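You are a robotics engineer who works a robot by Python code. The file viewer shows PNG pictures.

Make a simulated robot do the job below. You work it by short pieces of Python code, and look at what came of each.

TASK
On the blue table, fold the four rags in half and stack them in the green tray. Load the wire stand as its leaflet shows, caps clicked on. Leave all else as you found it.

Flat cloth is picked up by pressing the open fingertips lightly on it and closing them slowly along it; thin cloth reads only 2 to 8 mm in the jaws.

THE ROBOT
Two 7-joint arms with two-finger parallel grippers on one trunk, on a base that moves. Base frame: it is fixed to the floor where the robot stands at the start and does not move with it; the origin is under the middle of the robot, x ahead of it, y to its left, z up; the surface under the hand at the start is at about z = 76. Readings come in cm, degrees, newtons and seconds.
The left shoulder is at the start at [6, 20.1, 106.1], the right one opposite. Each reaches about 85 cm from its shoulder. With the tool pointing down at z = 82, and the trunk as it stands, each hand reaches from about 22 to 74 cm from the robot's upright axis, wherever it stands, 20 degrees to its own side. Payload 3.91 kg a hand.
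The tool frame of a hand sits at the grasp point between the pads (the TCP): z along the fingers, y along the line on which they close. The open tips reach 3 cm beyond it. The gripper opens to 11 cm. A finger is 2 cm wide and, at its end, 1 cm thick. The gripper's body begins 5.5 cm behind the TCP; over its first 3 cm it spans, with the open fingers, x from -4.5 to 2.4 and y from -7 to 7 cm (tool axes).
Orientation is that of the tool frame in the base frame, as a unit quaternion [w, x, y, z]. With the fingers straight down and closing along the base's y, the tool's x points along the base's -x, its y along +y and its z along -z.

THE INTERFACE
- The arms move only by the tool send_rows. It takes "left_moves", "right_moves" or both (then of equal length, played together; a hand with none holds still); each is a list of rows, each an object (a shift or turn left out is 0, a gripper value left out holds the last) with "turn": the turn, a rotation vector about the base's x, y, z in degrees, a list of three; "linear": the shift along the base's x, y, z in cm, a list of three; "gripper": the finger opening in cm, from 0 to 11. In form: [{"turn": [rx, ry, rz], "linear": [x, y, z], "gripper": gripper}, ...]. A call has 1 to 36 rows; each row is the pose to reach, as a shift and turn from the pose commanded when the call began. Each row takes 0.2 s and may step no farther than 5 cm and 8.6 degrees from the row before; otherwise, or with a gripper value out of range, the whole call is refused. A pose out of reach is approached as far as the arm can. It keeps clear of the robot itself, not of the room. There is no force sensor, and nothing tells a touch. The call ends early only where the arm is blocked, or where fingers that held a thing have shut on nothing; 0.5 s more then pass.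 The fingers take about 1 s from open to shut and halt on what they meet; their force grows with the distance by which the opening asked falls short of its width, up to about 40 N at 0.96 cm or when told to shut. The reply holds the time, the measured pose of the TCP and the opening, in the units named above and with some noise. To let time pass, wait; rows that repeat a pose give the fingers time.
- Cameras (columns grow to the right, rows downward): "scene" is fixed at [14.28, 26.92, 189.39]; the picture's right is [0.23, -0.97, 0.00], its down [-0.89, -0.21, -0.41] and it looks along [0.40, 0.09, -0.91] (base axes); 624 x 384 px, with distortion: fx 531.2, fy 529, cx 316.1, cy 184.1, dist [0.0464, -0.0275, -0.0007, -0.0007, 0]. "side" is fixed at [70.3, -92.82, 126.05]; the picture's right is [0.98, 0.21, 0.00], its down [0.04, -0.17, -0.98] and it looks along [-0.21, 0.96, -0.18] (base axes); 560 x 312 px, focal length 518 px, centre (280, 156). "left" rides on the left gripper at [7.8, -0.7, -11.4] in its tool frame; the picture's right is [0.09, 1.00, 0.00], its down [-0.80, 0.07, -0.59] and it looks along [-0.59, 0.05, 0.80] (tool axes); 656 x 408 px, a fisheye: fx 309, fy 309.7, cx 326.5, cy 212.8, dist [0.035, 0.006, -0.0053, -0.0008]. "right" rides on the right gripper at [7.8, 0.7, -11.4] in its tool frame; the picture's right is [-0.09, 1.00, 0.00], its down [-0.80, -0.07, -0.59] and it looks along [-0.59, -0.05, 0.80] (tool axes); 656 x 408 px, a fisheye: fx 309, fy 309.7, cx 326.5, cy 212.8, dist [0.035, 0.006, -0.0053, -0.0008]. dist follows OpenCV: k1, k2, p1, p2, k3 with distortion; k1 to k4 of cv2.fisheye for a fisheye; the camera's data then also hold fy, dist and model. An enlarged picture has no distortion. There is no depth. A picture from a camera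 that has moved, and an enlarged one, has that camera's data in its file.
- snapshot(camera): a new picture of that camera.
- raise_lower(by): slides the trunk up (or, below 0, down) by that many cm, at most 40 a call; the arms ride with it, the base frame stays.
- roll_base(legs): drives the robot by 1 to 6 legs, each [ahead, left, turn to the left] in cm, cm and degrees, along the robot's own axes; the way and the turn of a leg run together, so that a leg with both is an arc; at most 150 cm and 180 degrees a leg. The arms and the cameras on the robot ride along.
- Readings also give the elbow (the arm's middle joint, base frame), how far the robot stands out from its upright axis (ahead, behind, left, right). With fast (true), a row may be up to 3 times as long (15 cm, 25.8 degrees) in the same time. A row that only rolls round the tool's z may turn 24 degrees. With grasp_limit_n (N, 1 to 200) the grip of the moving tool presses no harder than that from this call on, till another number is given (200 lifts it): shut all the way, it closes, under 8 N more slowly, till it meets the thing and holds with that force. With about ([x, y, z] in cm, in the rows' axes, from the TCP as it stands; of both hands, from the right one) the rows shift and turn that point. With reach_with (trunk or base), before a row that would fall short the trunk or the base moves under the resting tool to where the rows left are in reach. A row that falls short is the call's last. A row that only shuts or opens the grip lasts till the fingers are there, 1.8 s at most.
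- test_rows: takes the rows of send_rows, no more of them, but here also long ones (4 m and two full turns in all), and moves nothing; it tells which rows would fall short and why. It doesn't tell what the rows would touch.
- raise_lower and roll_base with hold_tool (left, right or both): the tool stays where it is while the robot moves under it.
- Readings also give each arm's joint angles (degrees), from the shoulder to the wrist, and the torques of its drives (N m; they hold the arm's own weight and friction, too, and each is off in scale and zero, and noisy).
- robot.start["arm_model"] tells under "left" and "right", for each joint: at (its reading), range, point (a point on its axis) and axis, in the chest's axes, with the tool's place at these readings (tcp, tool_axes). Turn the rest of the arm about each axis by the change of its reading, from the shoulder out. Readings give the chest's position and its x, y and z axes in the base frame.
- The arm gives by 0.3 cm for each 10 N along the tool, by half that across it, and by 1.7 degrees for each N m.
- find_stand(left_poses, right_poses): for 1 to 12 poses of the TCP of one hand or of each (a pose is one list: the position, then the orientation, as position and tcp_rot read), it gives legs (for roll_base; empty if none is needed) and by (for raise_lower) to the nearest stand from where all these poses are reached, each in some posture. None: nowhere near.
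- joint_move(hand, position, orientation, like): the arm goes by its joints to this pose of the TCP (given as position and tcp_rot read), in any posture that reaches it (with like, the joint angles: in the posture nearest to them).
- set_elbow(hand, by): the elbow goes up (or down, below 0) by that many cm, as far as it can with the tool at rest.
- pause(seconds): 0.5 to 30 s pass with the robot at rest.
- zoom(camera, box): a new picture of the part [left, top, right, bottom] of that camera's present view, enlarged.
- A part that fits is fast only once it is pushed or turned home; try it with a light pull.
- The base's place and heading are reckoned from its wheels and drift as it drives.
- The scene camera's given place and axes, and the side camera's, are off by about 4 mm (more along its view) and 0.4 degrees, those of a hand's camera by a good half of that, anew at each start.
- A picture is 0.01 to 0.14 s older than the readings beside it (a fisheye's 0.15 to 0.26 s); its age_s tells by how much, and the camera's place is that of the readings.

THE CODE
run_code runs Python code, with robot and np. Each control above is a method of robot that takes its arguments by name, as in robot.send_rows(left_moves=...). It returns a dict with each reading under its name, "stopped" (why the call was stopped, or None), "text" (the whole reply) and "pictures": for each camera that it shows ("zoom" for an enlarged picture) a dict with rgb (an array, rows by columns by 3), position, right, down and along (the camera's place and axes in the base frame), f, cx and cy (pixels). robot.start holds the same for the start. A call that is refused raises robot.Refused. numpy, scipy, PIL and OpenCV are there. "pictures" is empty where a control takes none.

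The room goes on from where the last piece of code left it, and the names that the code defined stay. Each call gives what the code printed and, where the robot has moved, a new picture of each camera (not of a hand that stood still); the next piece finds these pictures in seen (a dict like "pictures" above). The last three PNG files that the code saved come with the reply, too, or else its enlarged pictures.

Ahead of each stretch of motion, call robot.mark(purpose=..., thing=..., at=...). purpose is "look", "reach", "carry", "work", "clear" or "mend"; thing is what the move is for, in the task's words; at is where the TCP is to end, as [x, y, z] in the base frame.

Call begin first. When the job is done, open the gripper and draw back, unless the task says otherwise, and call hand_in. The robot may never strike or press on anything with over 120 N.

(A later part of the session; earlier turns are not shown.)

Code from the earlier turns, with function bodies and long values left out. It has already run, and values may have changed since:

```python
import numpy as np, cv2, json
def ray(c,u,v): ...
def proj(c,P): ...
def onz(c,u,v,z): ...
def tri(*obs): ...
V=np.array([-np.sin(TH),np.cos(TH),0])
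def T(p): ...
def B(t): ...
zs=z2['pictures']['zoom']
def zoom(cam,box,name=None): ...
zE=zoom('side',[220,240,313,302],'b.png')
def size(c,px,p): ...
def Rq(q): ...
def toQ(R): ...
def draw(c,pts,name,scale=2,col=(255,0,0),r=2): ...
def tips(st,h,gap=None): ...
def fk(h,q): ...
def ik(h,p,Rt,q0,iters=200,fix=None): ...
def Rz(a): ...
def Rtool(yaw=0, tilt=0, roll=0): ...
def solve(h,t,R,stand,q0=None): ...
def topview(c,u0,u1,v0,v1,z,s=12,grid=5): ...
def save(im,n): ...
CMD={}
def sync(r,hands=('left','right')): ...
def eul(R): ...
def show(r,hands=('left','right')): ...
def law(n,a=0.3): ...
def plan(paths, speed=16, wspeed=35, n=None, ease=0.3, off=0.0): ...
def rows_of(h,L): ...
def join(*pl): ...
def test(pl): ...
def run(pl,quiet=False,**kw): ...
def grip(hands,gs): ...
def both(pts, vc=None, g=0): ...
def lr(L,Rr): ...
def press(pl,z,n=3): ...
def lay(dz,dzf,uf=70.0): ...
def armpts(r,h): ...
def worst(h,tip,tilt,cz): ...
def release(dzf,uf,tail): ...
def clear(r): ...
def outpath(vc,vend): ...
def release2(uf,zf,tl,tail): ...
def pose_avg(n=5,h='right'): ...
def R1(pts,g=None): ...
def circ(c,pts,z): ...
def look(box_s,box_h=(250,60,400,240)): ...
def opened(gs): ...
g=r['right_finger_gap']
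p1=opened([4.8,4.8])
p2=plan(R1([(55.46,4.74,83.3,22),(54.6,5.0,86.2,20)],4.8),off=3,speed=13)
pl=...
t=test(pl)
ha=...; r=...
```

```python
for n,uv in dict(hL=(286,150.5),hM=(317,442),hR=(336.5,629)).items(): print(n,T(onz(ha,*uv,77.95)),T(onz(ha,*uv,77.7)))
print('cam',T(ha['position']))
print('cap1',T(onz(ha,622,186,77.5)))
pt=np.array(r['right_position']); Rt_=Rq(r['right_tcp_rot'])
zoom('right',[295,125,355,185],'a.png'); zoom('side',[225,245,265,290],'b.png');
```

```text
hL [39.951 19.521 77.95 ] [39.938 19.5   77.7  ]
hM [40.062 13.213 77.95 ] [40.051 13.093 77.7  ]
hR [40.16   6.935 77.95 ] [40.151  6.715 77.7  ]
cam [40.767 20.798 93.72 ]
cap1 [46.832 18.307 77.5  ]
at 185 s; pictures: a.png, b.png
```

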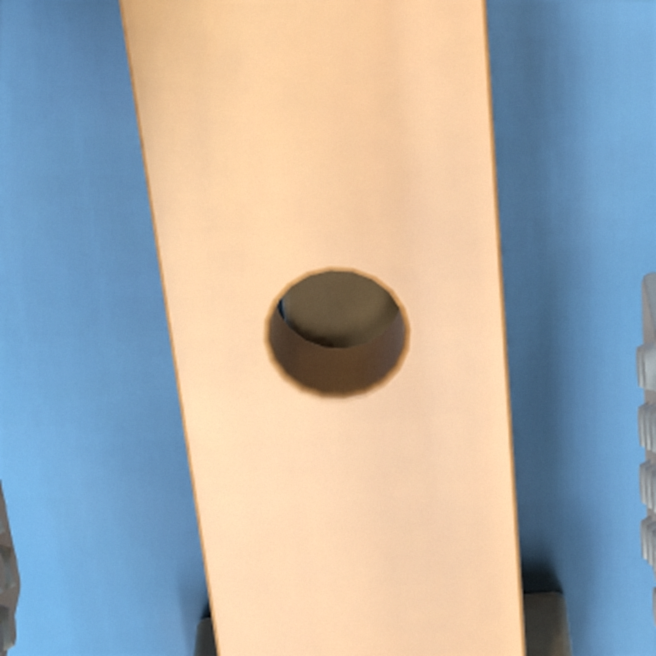

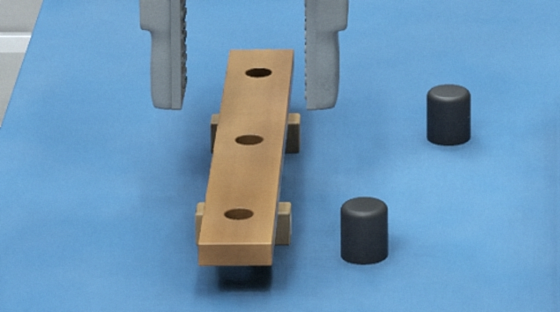

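```python
pl=plan(R1([(40.17,12.99,77.33,0,-89.4,3.6)]),off=3,speed=6)
r=run(pl,quiet=True)
r=run(grip(['right'],[0.0]),grasp_limit_n=25)
ha,hs=look((205,235,285,295),(230,0,430,250)); hb0=ha; rb0=dict(r)
```

```text
t 186.8 stopped None base [-4.44, 48.56, 13.8] chest [  7.044  48.35  106.04 ]
right [40.195 13.115 80.27 ] [-89.413  -0.161   0.018] gap 2.35 el [ 35.825  22.195 130.4  ] 
   q [-5.8, 42.1, -46.2, 122.5, 38.4, 18.8, 25.1] 
   tq [-4.38, -10.44, -1.36, -1.29, 0.02, 0.01, -0.06]
at 187 s; pictures: scene, right, side, a.png, b.png
```

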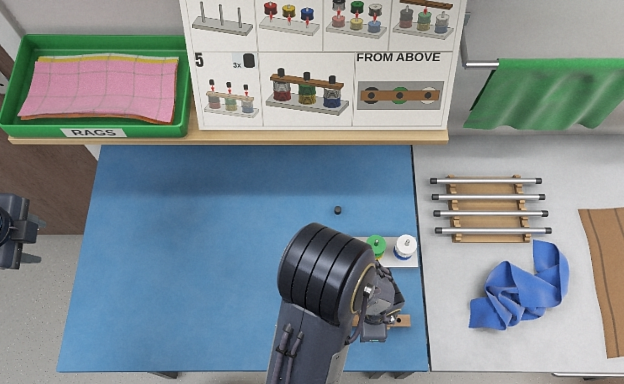

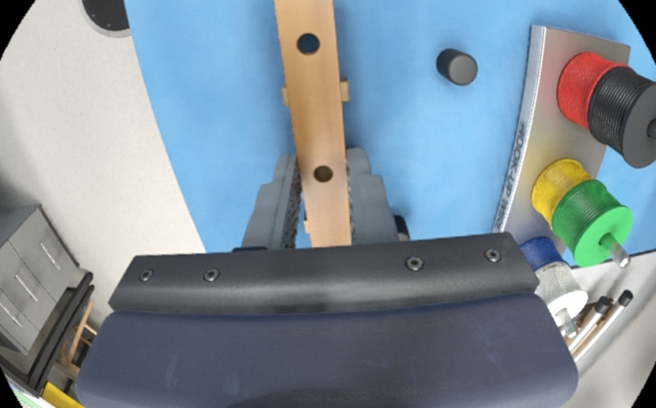

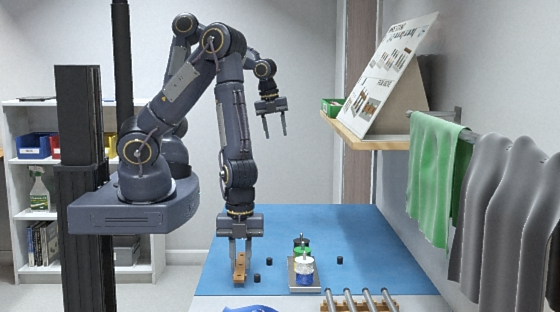

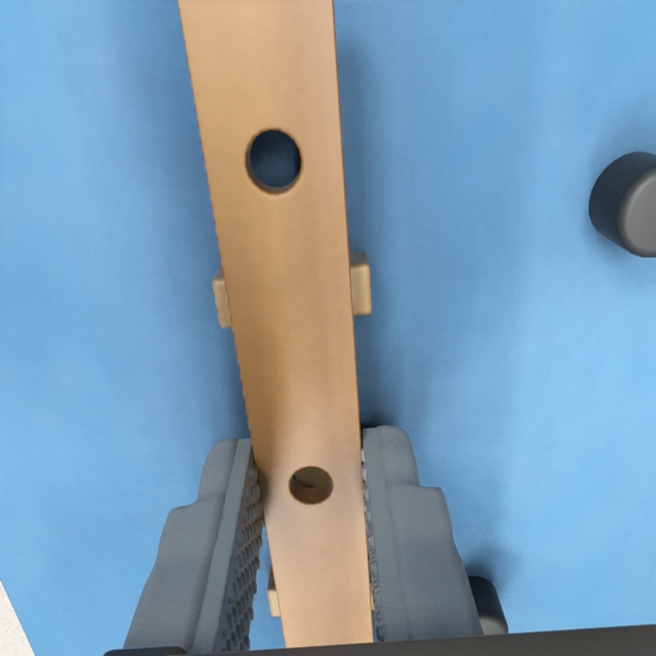

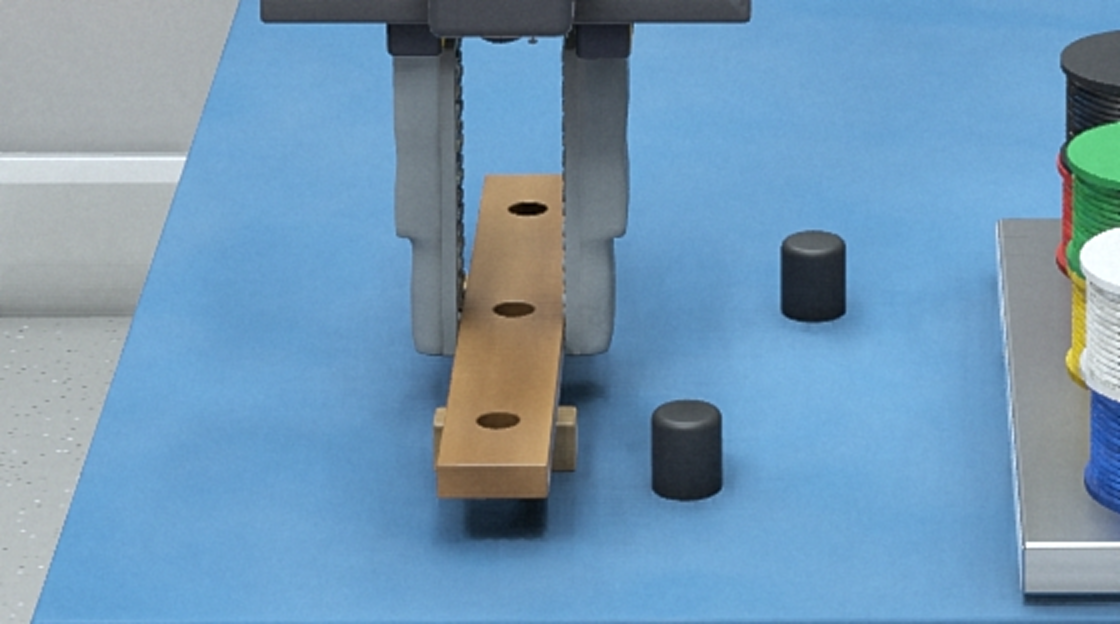

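```python
robot.mark(purpose='carry',thing='wooden bar onto the three rods',at=B([55.15,11.25,85.5]).tolist())
pl=plan(R1([(40.4,12.97,80.5,0,-89.4),(45,12.4,85.3,0,-89.4),(51,11.6,86.2,0,-89.4),(55.15,11.22,85.6,0,-89.45)],0),off=3,speed=12)
r=run(pl)
ha,hs=look((265,208,345,265),(230,0,430,250))
hc=zoom('right',[270,5,350,85],'c.png')
```

```text
t 189.4 stopped None base [-4.44, 48.56, 13.8] chest [  7.078  48.363 106.09 ]
right [55.261 11.353 88.54 ] [-89.413  -0.233   0.107] gap 2.35 el [ 37.971  28.265 129.   ] 
   q [-16.8, 50.2, -59.3, 91.5, 31.0, 50.6, 44.8] 
   tq [-5.76, -13.17, -3.1, -3.72, -0.05, -0.1, 0.02]
at 189 s; pictures: scene, right, side, a.png, b.png, c.png
```

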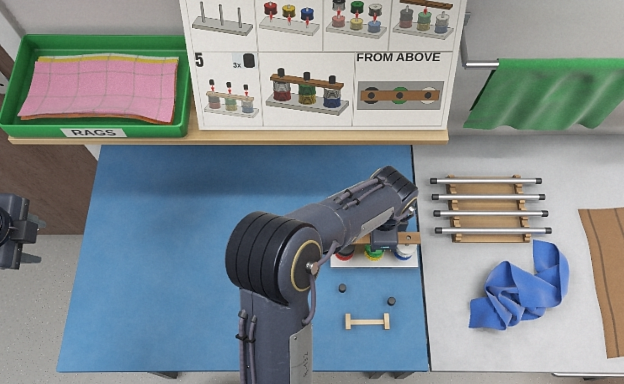

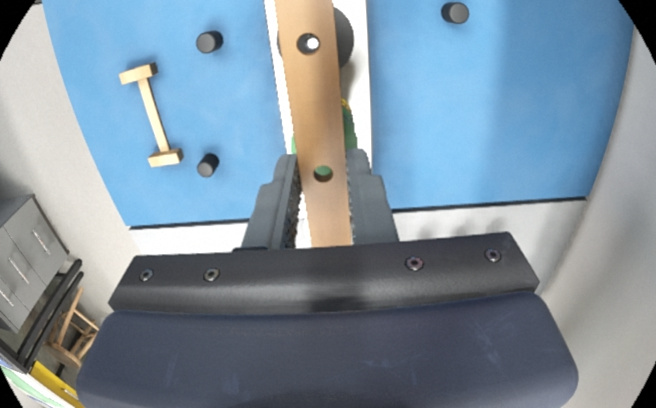

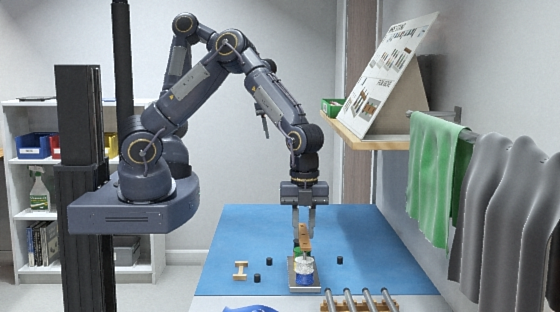

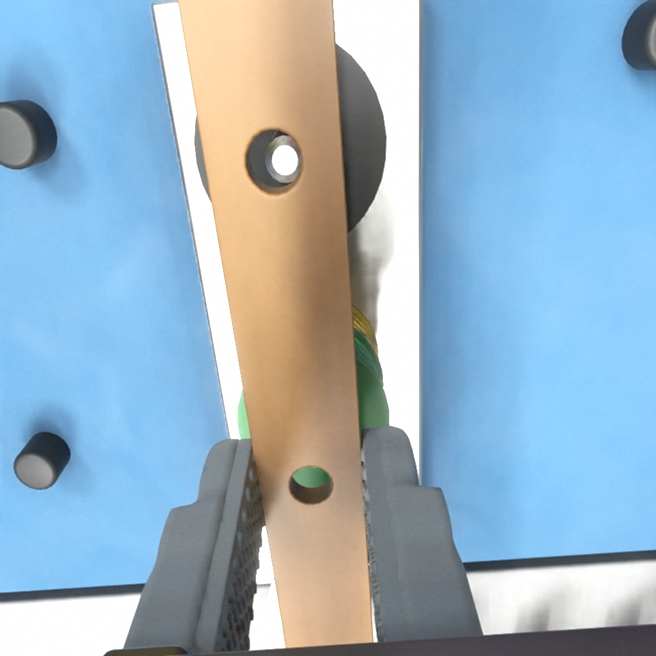

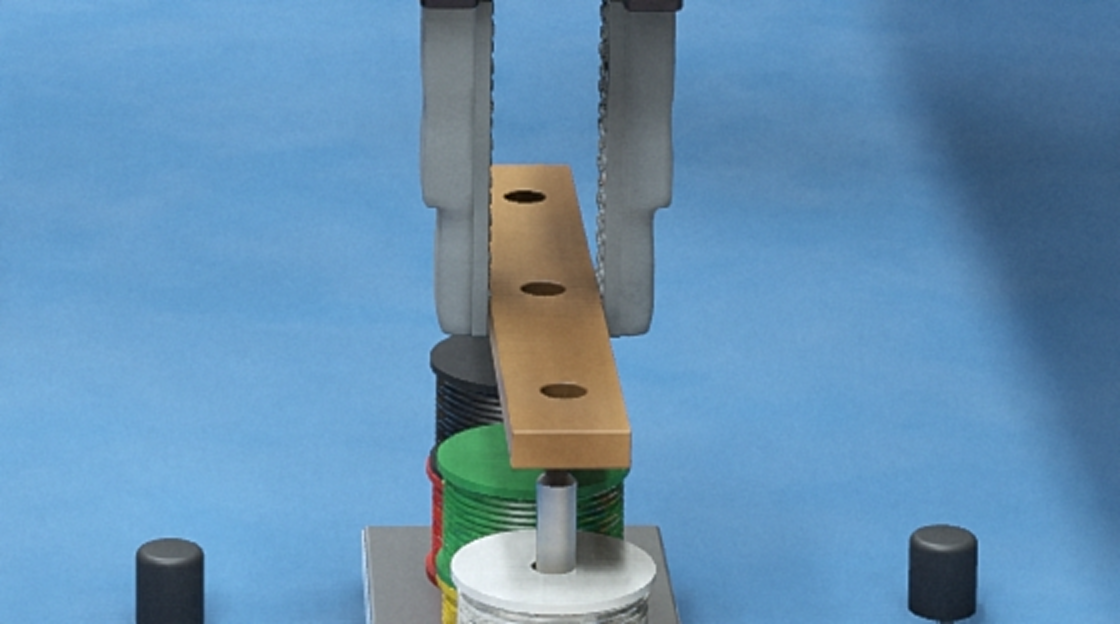

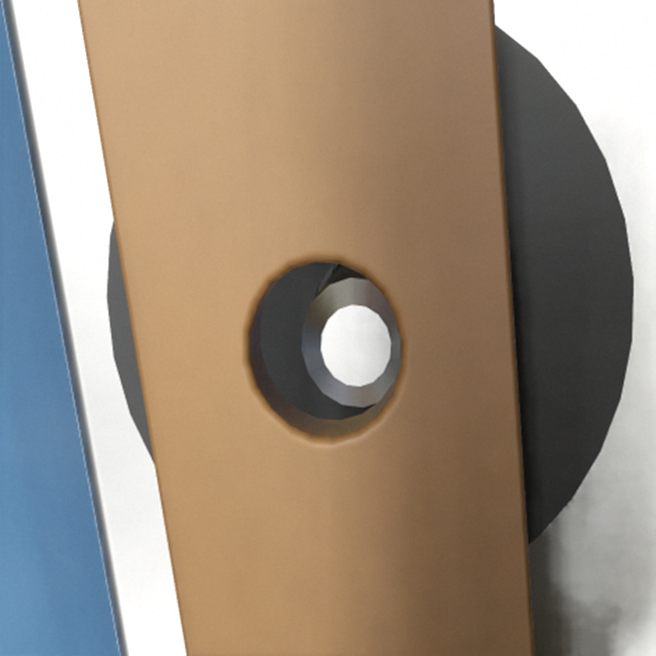

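```python
def onv(c,u,v,vv):
    o,d=ray(c,u,v); return T(o+d*(vv-o@V)/(d@V))
def s2(u,v): return ((u+.5)/2-.5,(v+.5)/2-.5)
print('hole L',T(onz(hc,326,351,86.3-.3)),'rod L',T(onz(hc,356,345,84.5-.3)))
print('hole M',T(onz(ha,311,485,86.0)))
for uv,vv in [((524.5,196.5),16.8),((543,288.5),10.36),((563.5,390.5),3.92)]: print('side hole',onv(hs,*s2(*uv),vv))
print('side rod R',onv(hs,*s2(557,481),3.9))
zr=zoom('side',[265,208,345,260])
for uv,vv in [((518,300),16.8),((536,404),10.36),((557,519),3.9)]: print('side rod',onv(zr,*s2(*uv),vv))
zt=zoom('scene',[385,215,435,265],'a.png')
```

```text
hole L [54.985 17.833 86.   ] rod L [55.086 17.69  84.2  ]
hole M [55.086 11.387 86.   ]
side hole [54.96 16.8  86.02]
side hole [54.969 10.36  86.044]
side hole [54.978  3.92  86.069]
side rod R [54.861  3.9   84.133]
side rod [54.913 16.8   84.191]
side rod [54.881 10.36  84.235]
side rod [54.867  3.9   84.294]
at 189 s; pictures: a.png
```

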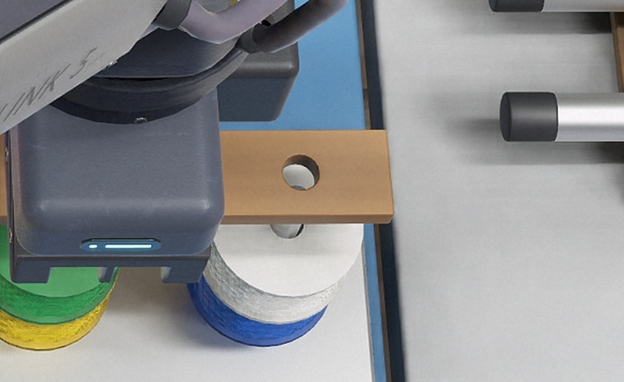

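```python
print('scene hole R',T(onz(zt,300,172.5,86.07)),'rod R',T(onz(zs,508,113,84.25)))
print('bar end',T(onz(zt,387,130,86.07)),T(onz(zt,392,214,86.07)),T(onz(zt,225,131,86.07)),T(onz(zt,222,215,86.07)))
zq=zoom('side',[280,218,330,262])
im=cv2.resize(zq['rgb'],None,fx=3,fy=3,interpolation=cv2.INTER_CUBIC).copy()
for u0,v0 in ((54.913,16.8),(54.881,10.36),(54.867,3.9)):
    for z,col in ((86.05,(255,0,0)),(84.25,(0,255,0))):
        x,y=proj(zq,B([u0,v0,z]))[0]; cv2.drawMarker(im,(int(round((x+.5)*3-.5)),int(round((y+.5)*3-.5))),col,cv2.MARKER_CROSS,14,1)
save(im[:,400:1300],'b.png')
hd=zoom('right',[230,0,430,250])
# mid rod and plate edges as the hand camera sees them
print('plate edges',[T(onz(ha,*uv,77.05)) for uv in [(153,6),(228,437),(421,2),(420,480)]])
print('black spool',circ(hc,[(107,300),(634,290),(497,27),(530,542),(600,150),(153,458)],82.1))
print('bar edges',[T(onz(ha,*uv,86.0)) for uv in [(179,2),(250,430),(332,2),(358,425)]])
```

```text
scene hole R [54.944  4.114 86.07 ] rod R [54.872  3.906 84.25 ]
bar end [56.145  1.686 86.07 ] [53.782  1.743 86.07 ] [56.117  6.047 86.07 ] [53.754  6.279 86.07 ]
plate edges [array([51.692, 20.715, 77.05 ]), array([51.73 ,  8.612, 77.05 ]), array([58.577, 20.246, 77.05 ]), array([58.682,  6.304, 77.05 ])]
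black spool (array([55.118, 17.677]), 4.251)
bar edges [array([53.759, 20.093, 86.   ]), array([53.872, 12.853, 86.   ]), array([56.141, 19.904, 86.   ]), array([56.232, 12.787, 86.   ])]
at 189 s; pictures: b.png
```

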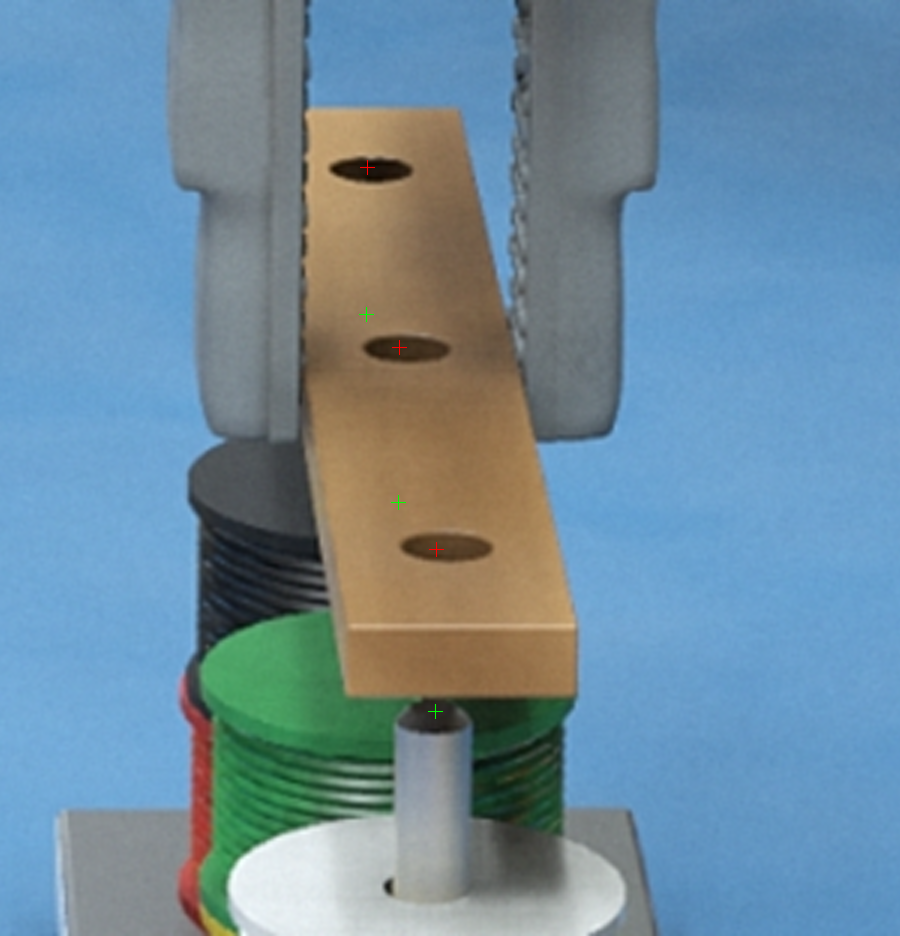

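```python
hc2=zoom('right',[270,5,350,85],'a.png')
print(hc['age_s'],hc2['age_s'],T(hc['position']),T(hc2['position']),np.abs(hc['rgb'].astype(int)-hc2['rgb']).mean())
import time; time.sleep(0.6)
s=robot.snapshot(camera='right'); print(s['text'],s['pictures']['right']['age_s'])
hc3=zoom('right',[270,5,350,85],'b.png'); print(hc3['age_s'],T(hc3['position']),np.abs(hc['rgb'].astype(int)-hc3['rgb']).mean())
```

```text
0.196 0.196 [55.898 19.092 99.85 ] [55.898 19.092 99.85 ] 8.880143267896093
taken 0.196
0.196 [55.898 19.092 99.85 ] 2.778009896143169
at 189 s; pictures: a.png, b.png
```

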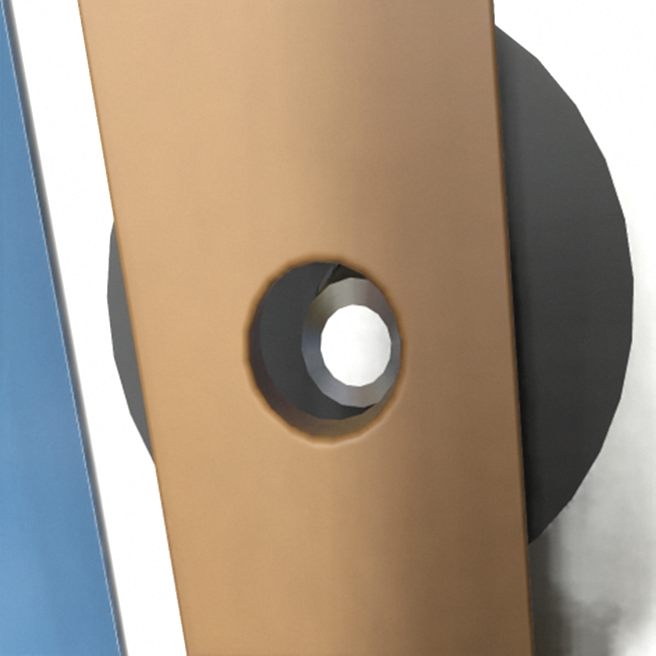

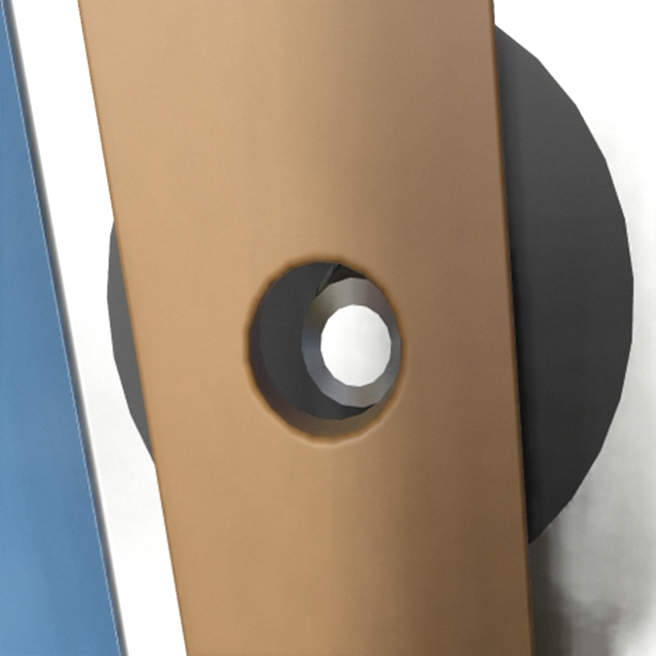

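```python
pl=plan(R1([(55.13,11.08,84.9,0,-89.75),(55.13,11.08,84.0,0,-89.75),(55.13,11.08,82.55,0,-89.75)],0),off=3,speed=2.5)
r=run(pl)
ha,hs=look((265,218,345,275),(230,0,430,250))
hc=zoom('right',[270,5,350,85],'c.png')
```

```text
t 191.2 stopped None base [-4.44, 48.56, 13.8] chest [  7.056  48.358 106.1  ]
right [55.193 11.153 85.6  ] [-89.896  -0.071   0.09 ] gap 2.35 el [ 39.339  27.533 127.5  ] 
   q [-13.6, 52.8, -56.4, 91.7, 33.1, 47.0, 43.6] 
   tq [-5.12, -12.57, -1.75, -2.88, 0.1, -0.14, 0.07]
at 191 s; pictures: scene, right, side, a.png, b.png, c.png
```

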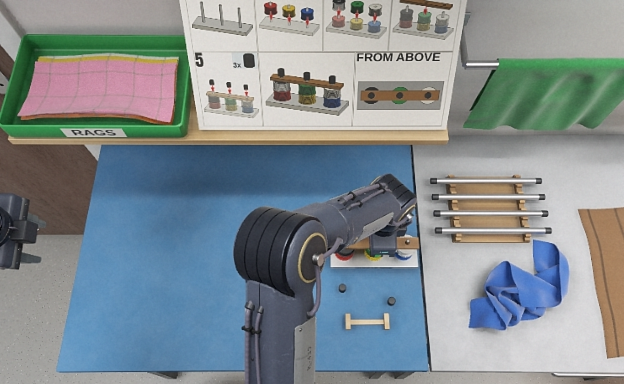

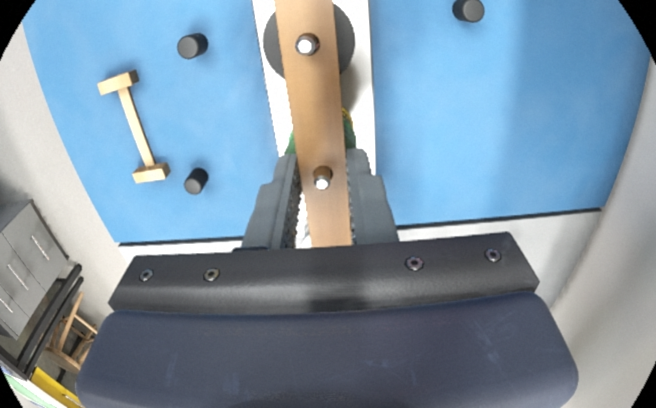

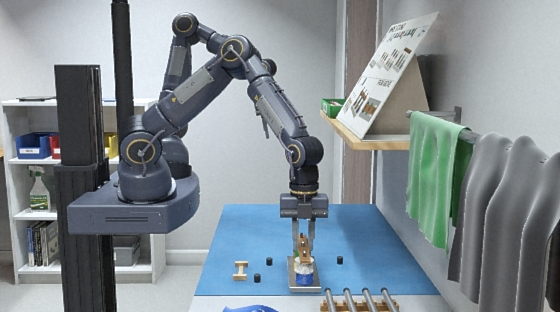

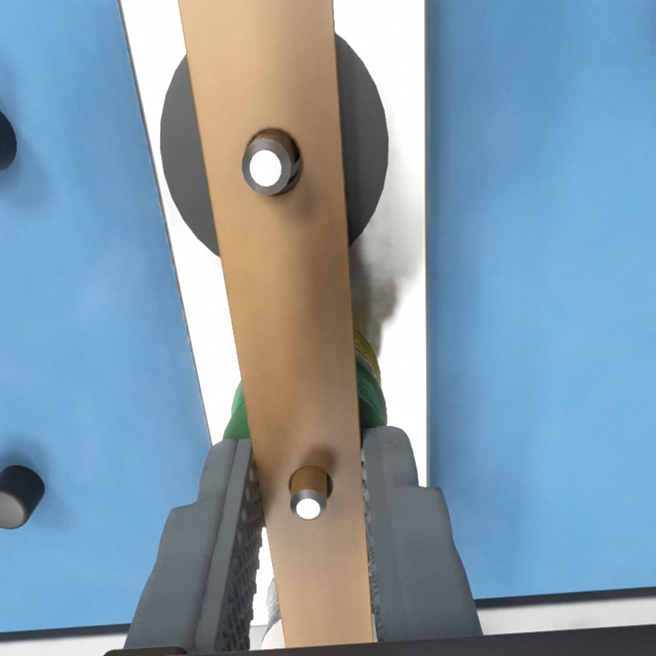

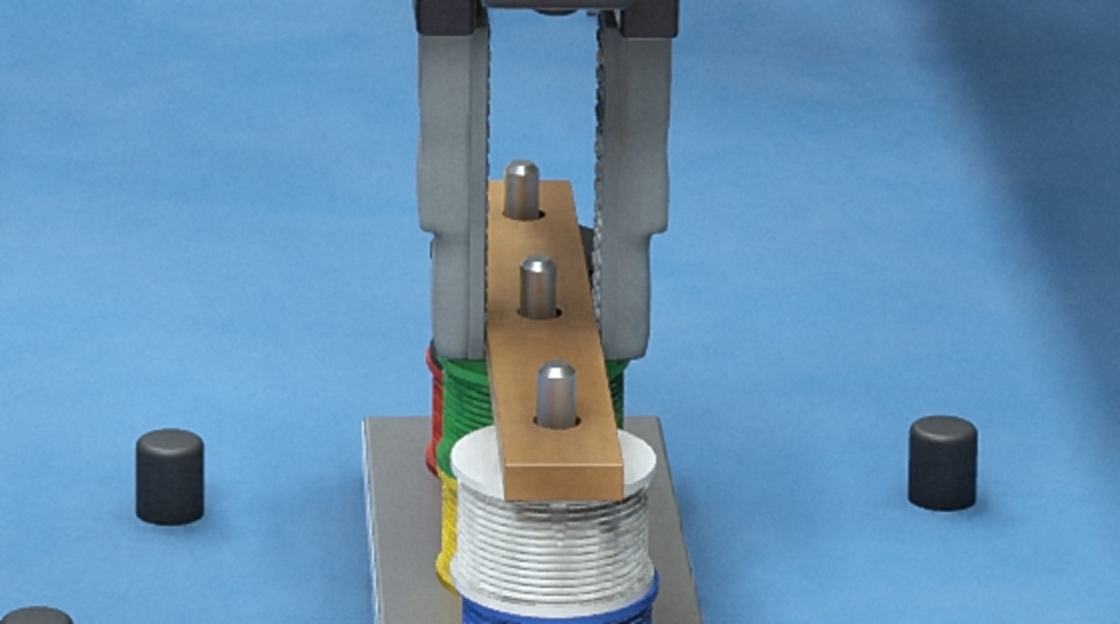

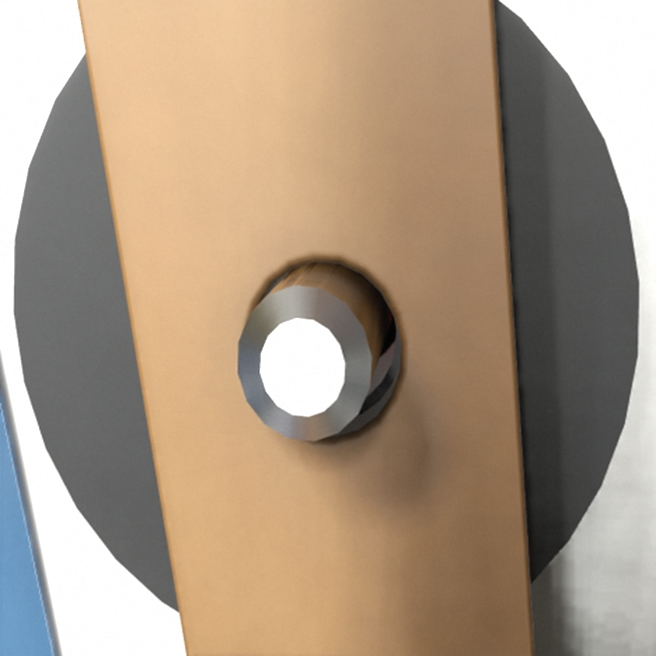

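```python
robot.mark(purpose='clear',thing='wooden bar',at=B([54.5,11.5,89]).tolist())
p1=opened([3.3,3.3])
p2=plan(R1([(55.13,11.08,84.6,0,-89.75),(54.2,11.7,86.3,0,-86)],3.3),off=3,speed=10)
r=run(join(p1,p2),quiet=True)
robot.mark(purpose='reach',thing='first cap',at=B([46.95,18.1,79.4]).tolist())
pl=plan(R1([(49.5,15.5,86,0,-45),(47.1,17.9,81.5,0,-4),(46.92,18.05,78.5,0,0),(46.92,18.05,76.5,0,0)],3.3),off=3,speed=11,wspeed=42)
t=test(pl)
if 'every row' in t['text']:
    r=run(pl)
    ha,hs=look((225,228,305,285),(265,100,385,220))
```

```text
18 rows; every row is in reach
t 197.1 stopped None base [-4.44, 48.56, 13.8] chest [  7.054  48.348 106.01 ]
right [46.951 18.133 79.37 ] [-0.121 -0.495 -0.288] gap 3.34 el [ 37.079  22.722 129.2  ] 
   q [-5.7, 45.2, -32.1, 113.3, 7.4, 20.5, -22.9] 
   tq [-5.28, -12.77, -0.72, -1.77, -0.07, 0.11, 0.0]
at 197 s; pictures: scene, right, side, a.png, b.png
```

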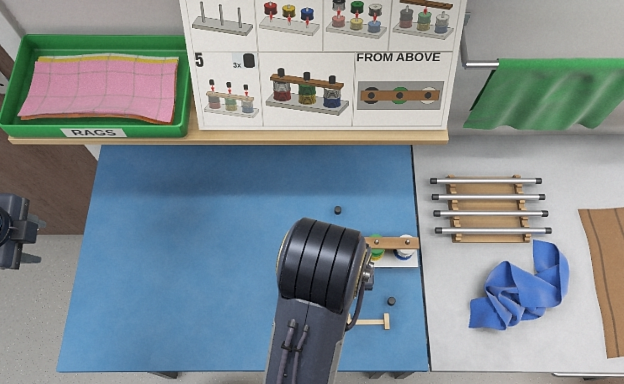

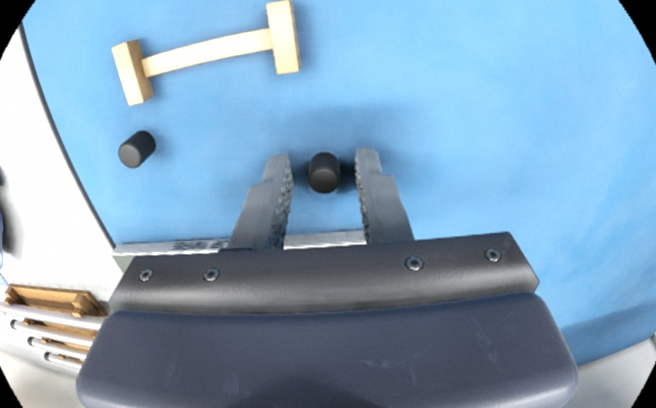

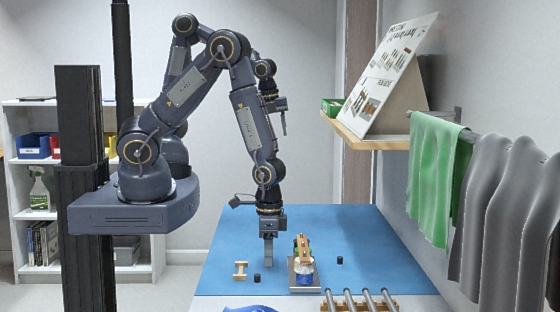

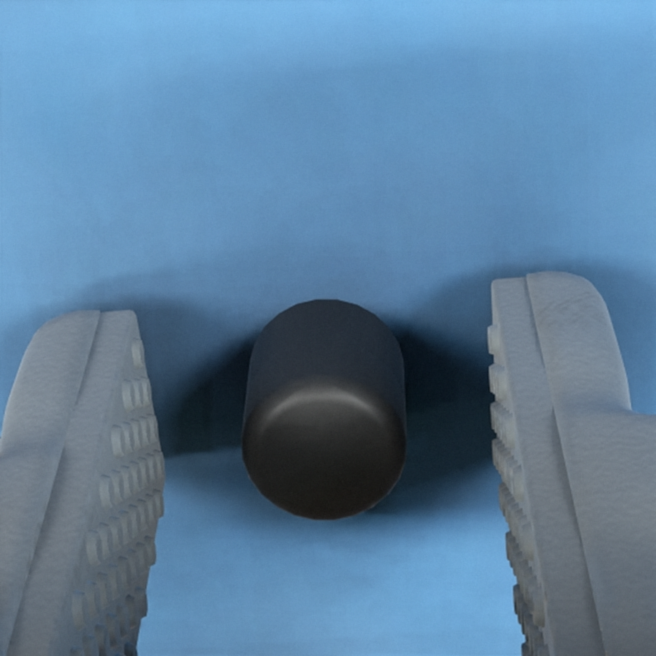

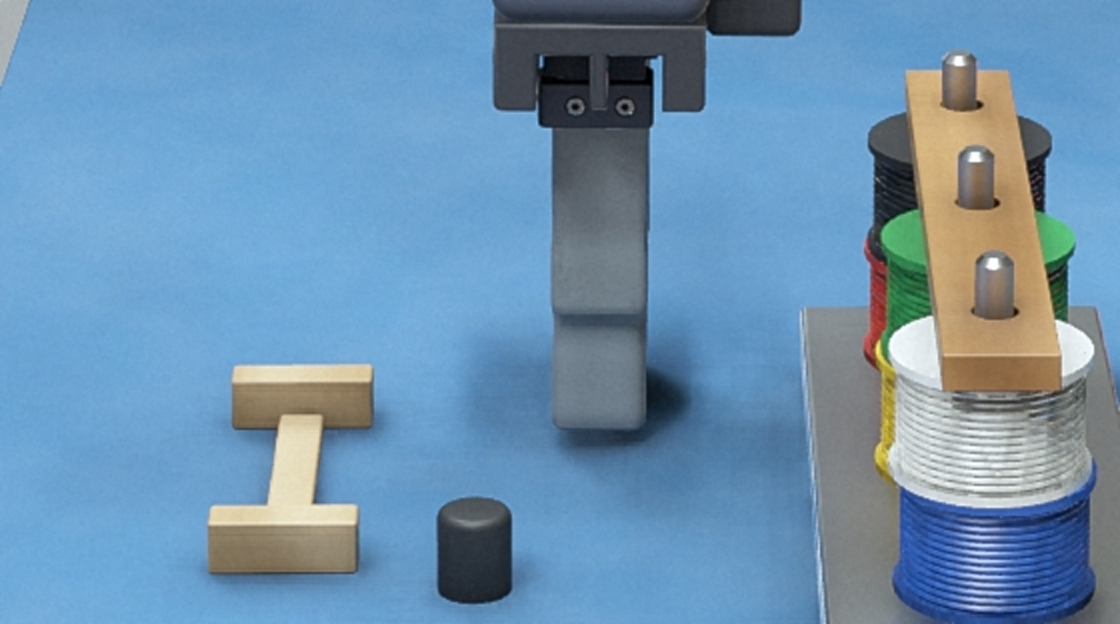

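```python
print('finger',onv(hs,*s2(599.5,415),14.7),onv(hs,*s2(600.5,140),14.3),'cap1',onv(zE,294.5,110,17.37),'cap2',onv(hs,*s2(474.5,560),7.1))
for uv,vv in [((959.5,57),16.8),((976,151),10.36),((994.5,257),3.9)]: print('rod',onv(hs,*s2(*uv),vv))
print('cap top by hand cam',T(onz(ha,324,450,77.35)),T(r['right_position']))
hpre=ha
r=run(grip(['right'],[1.7,0.0]),grasp_limit_n=40)
ha,hs=look((225,228,305,285),(265,100,385,220)); hcap0=ha; rcap0=dict(r)
```

```text
finger [46.707 14.7   76.463] [46.757 14.3   83.107] cap1 [46.908 17.37  76.436] cap2 [44.07   7.1   76.338]
rod [54.91  16.8   84.138]
rod [54.88  10.36  84.204]
rod [54.853  3.9   84.241]
cap top by hand cam [46.996 17.969 77.35 ] [46.951 18.133 79.37 ]
t 198.3 stopped None base [-4.44, 48.56, 13.8] chest [  7.027  48.365 106.01 ]
right [46.961 18.131 79.45 ] [-0.122 -0.154 -0.328] gap 1.46 el [ 36.959  22.648 129.3  ] 
   q [-5.6, 45.0, -32.0, 113.5, 7.4, 20.1, -22.9] 
   tq [-5.11, -11.88, -0.68, -2.38, -0.06, -0.28, 0.08]
at 198 s; pictures: scene, right, side, a.png, b.png
```

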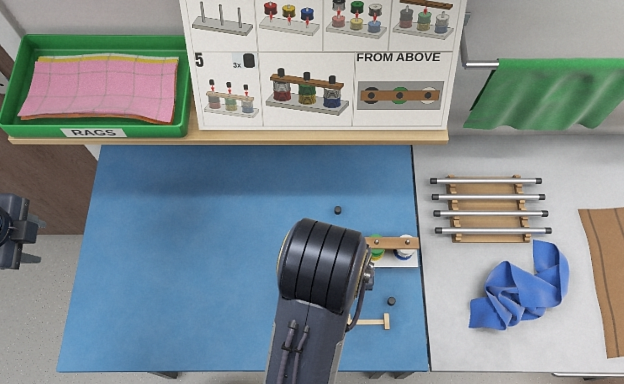

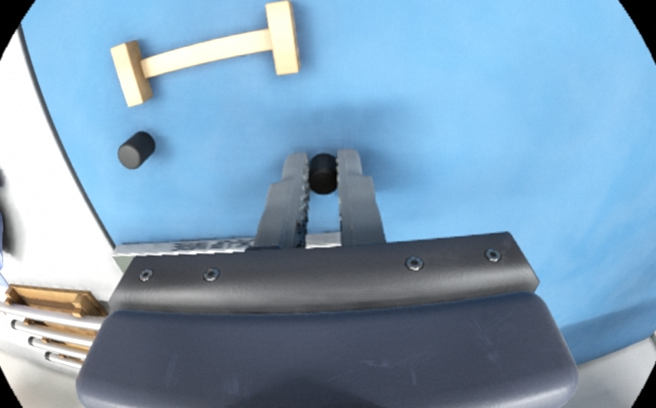

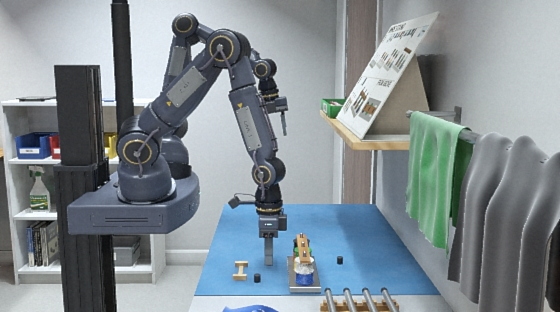

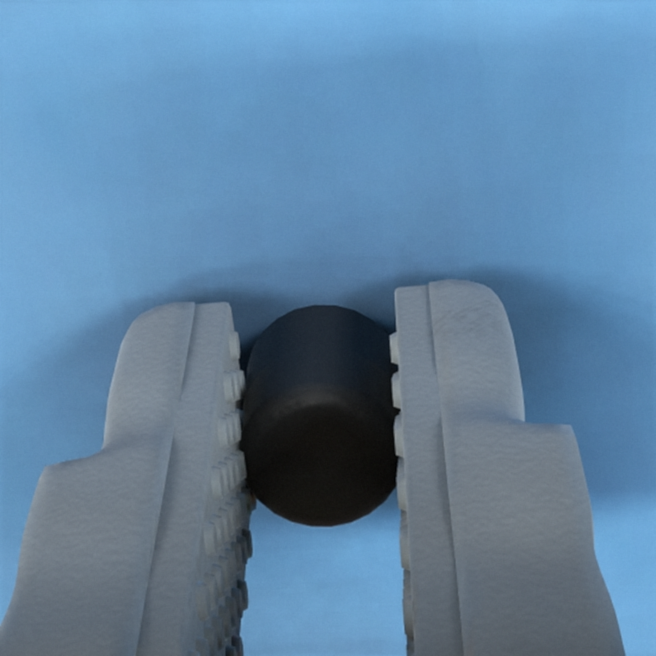

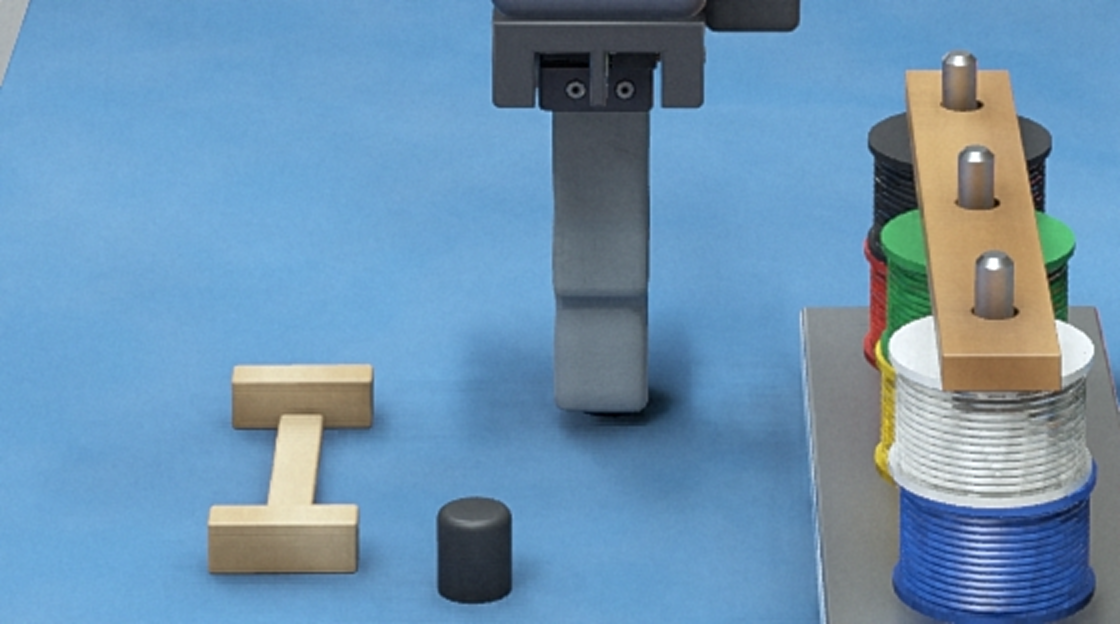

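```python
robot.mark(purpose='carry',thing='first cap onto the left rod',at=B([54.95,17.6,86.8]).tolist())
pl=plan(R1([(47.3,18.0,80,0),(50,17.8,85.8,0),(53.5,17.6,87.0,0),(54.92,17.54,86.7,0)],0),off=3,speed=10,ease=0.45)
r=run(pl)
ha,hs=look((270,210,330,255),(275,100,375,200))
```

```text
t 200.8 stopped None base [-4.44, 48.56, 13.8] chest [  7.056  48.358 106.07 ]
right [54.978 17.624 89.61 ] [-0.122 -0.04  -0.342] gap 1.46 el [ 34.135  25.057 132.4  ] 
   q [-15.3, 40.0, -39.5, 96.9, 6.4, 44.5, -19.2] 
   tq [-5.82, -12.05, -0.28, -3.74, 0.04, -0.09, 0.01]
at 201 s; pictures: scene, right, side, a.png, b.png
```

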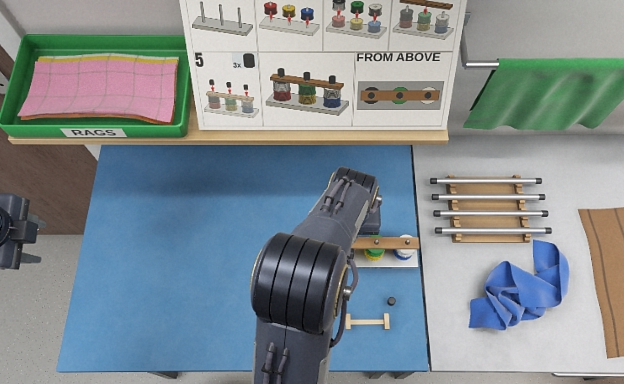

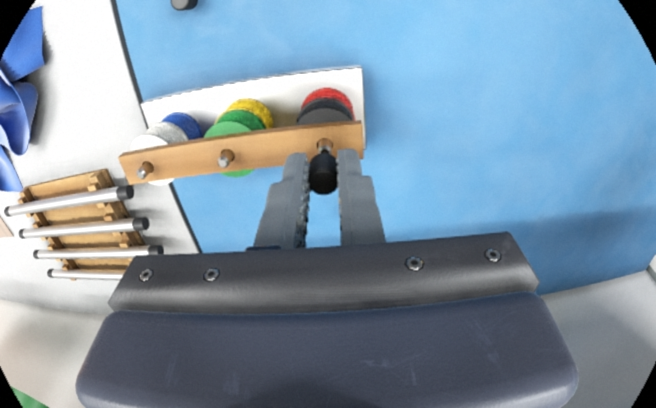

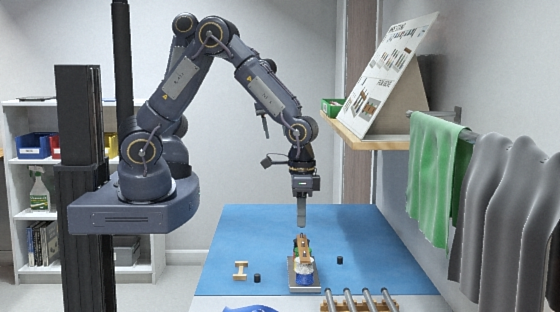

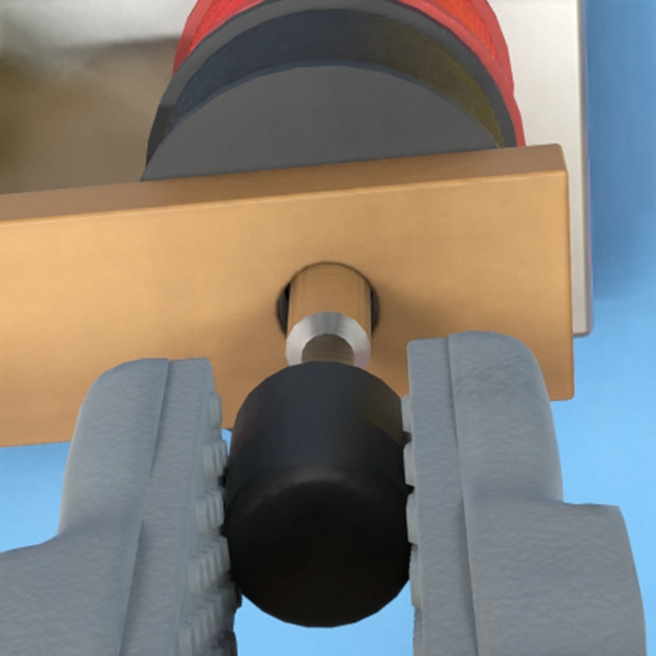

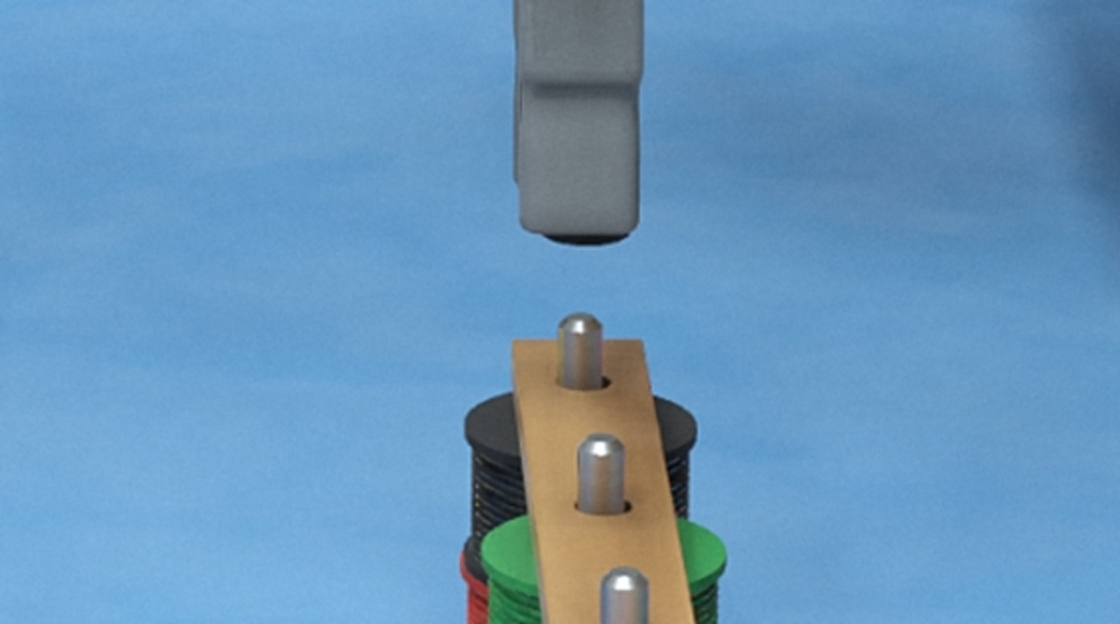

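```python
zb_=r['right_position'][2]-3-0.45-0.3
print('rod',T(onz(ha,328,351,84.2)),circ(ha,[(286,352),(371,347),(328,311),(298,322),(358,320)],84.05))
print('cap bottom',circ(ha,[(325,362),(268,379),(380,379),(243,405),(398,397),(232,435)],zb_))
print('cap top',circ(ha,[(325,627),(262,607),(385,606),(229,565),(409,575)],zb_+1.62))
print('side cap',onv(hs,*s2(586.5,228),16.8),'rod',onv(hs,*s2(580.5,319),16.8))
```

```text
rod [55.034 17.494 84.2  ] (array([55.097, 17.494]), 0.811)
cap bottom (array([55.159, 17.459]), 1.61)
cap top (array([55.21 , 17.449]), 1.532)
side cap [55.005 16.8   85.888] rod [54.91  16.8   84.188]
at 201 s; pictures: none, as the robot has not moved
```

```python
pl=plan(R1([(54.83,17.58,85.6,0),(54.83,17.58,84.8,0),(54.83,17.58,84.05,0)],0),off=3,speed=2.5)
r=run(pl); print('cmd',T(CMD['right'][0]))
ha,hs=look((270,210,330,255),(275,100,375,200))
```

```text
t 202.4 stopped None base [-4.44, 48.56, 13.8] chest [  7.01   48.379 106.09 ]
right [54.89  17.644 87.26 ] [-0.123  0.074 -0.355] gap 1.46 el [ 35.447  24.955 131.3  ] 
   q [-13.1, 42.5, -37.9, 97.4, 7.5, 41.0, -20.0] 
   tq [-4.44, -9.92, -0.35, -2.83, 0.06, -0.02, 0.13]
cmd [54.83 17.58 87.05]
at 202 s; pictures: scene, right, side, a.png, b.png
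```

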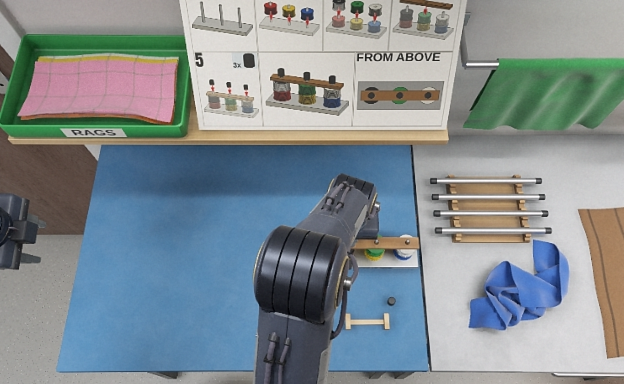

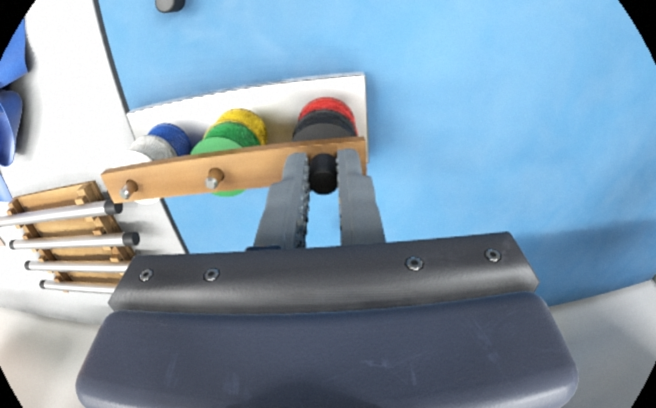

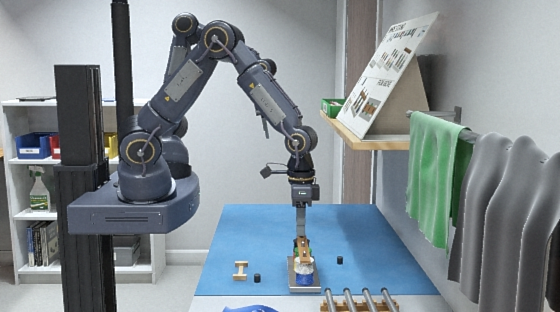

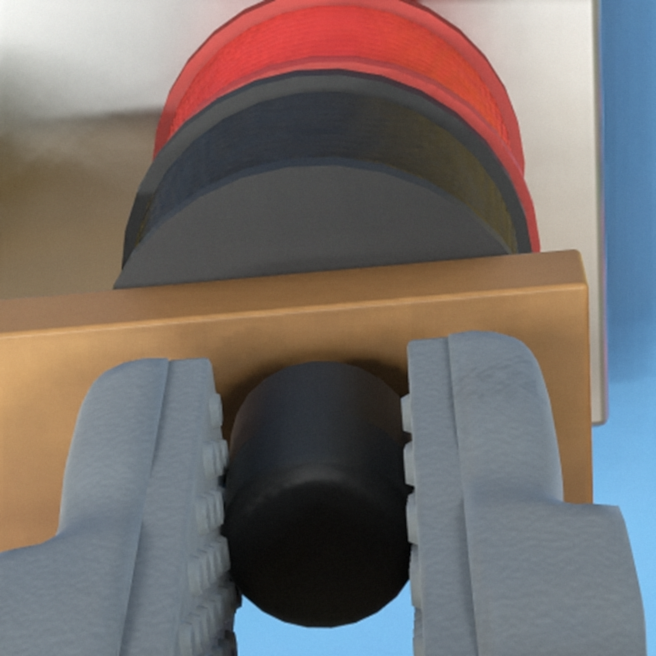

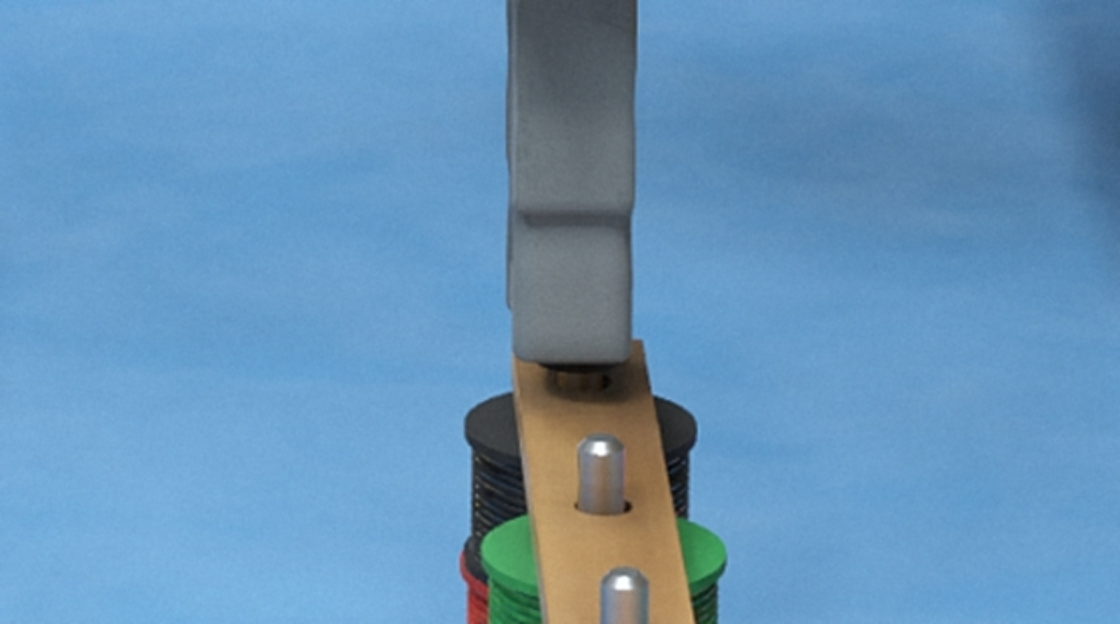

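```python
robot.mark(purpose='work',thing='first cap: press home',at=B([54.9,17.6,86.7]).tolist())
pl=plan(R1([(54.83,17.58,83.25,0)],0),off=3,n=4)
r=run(pl); print('cmd',T(CMD['right'][0]))
ha,hs=look((270,210,330,255),(275,100,375,200))
```

```text
t 203.4 stopped None base [-4.45, 48.56, 13.8] chest [  6.89   48.438 106.11 ]
right [54.929 17.635 87.15 ] [-0.123  0.188 -0.368] gap 1.46 el [ 35.641  24.909 131.1  ] 
   q [-12.8, 42.8, -37.6, 97.2, 7.6, 40.8, -20.1] 
   tq [-2.13, -3.67, 0.83, 0.16, 0.32, -0.79, -0.04]
cmd [54.83 17.58 86.25]
at 203 s; pictures: scene, side, a.png, b.png
```

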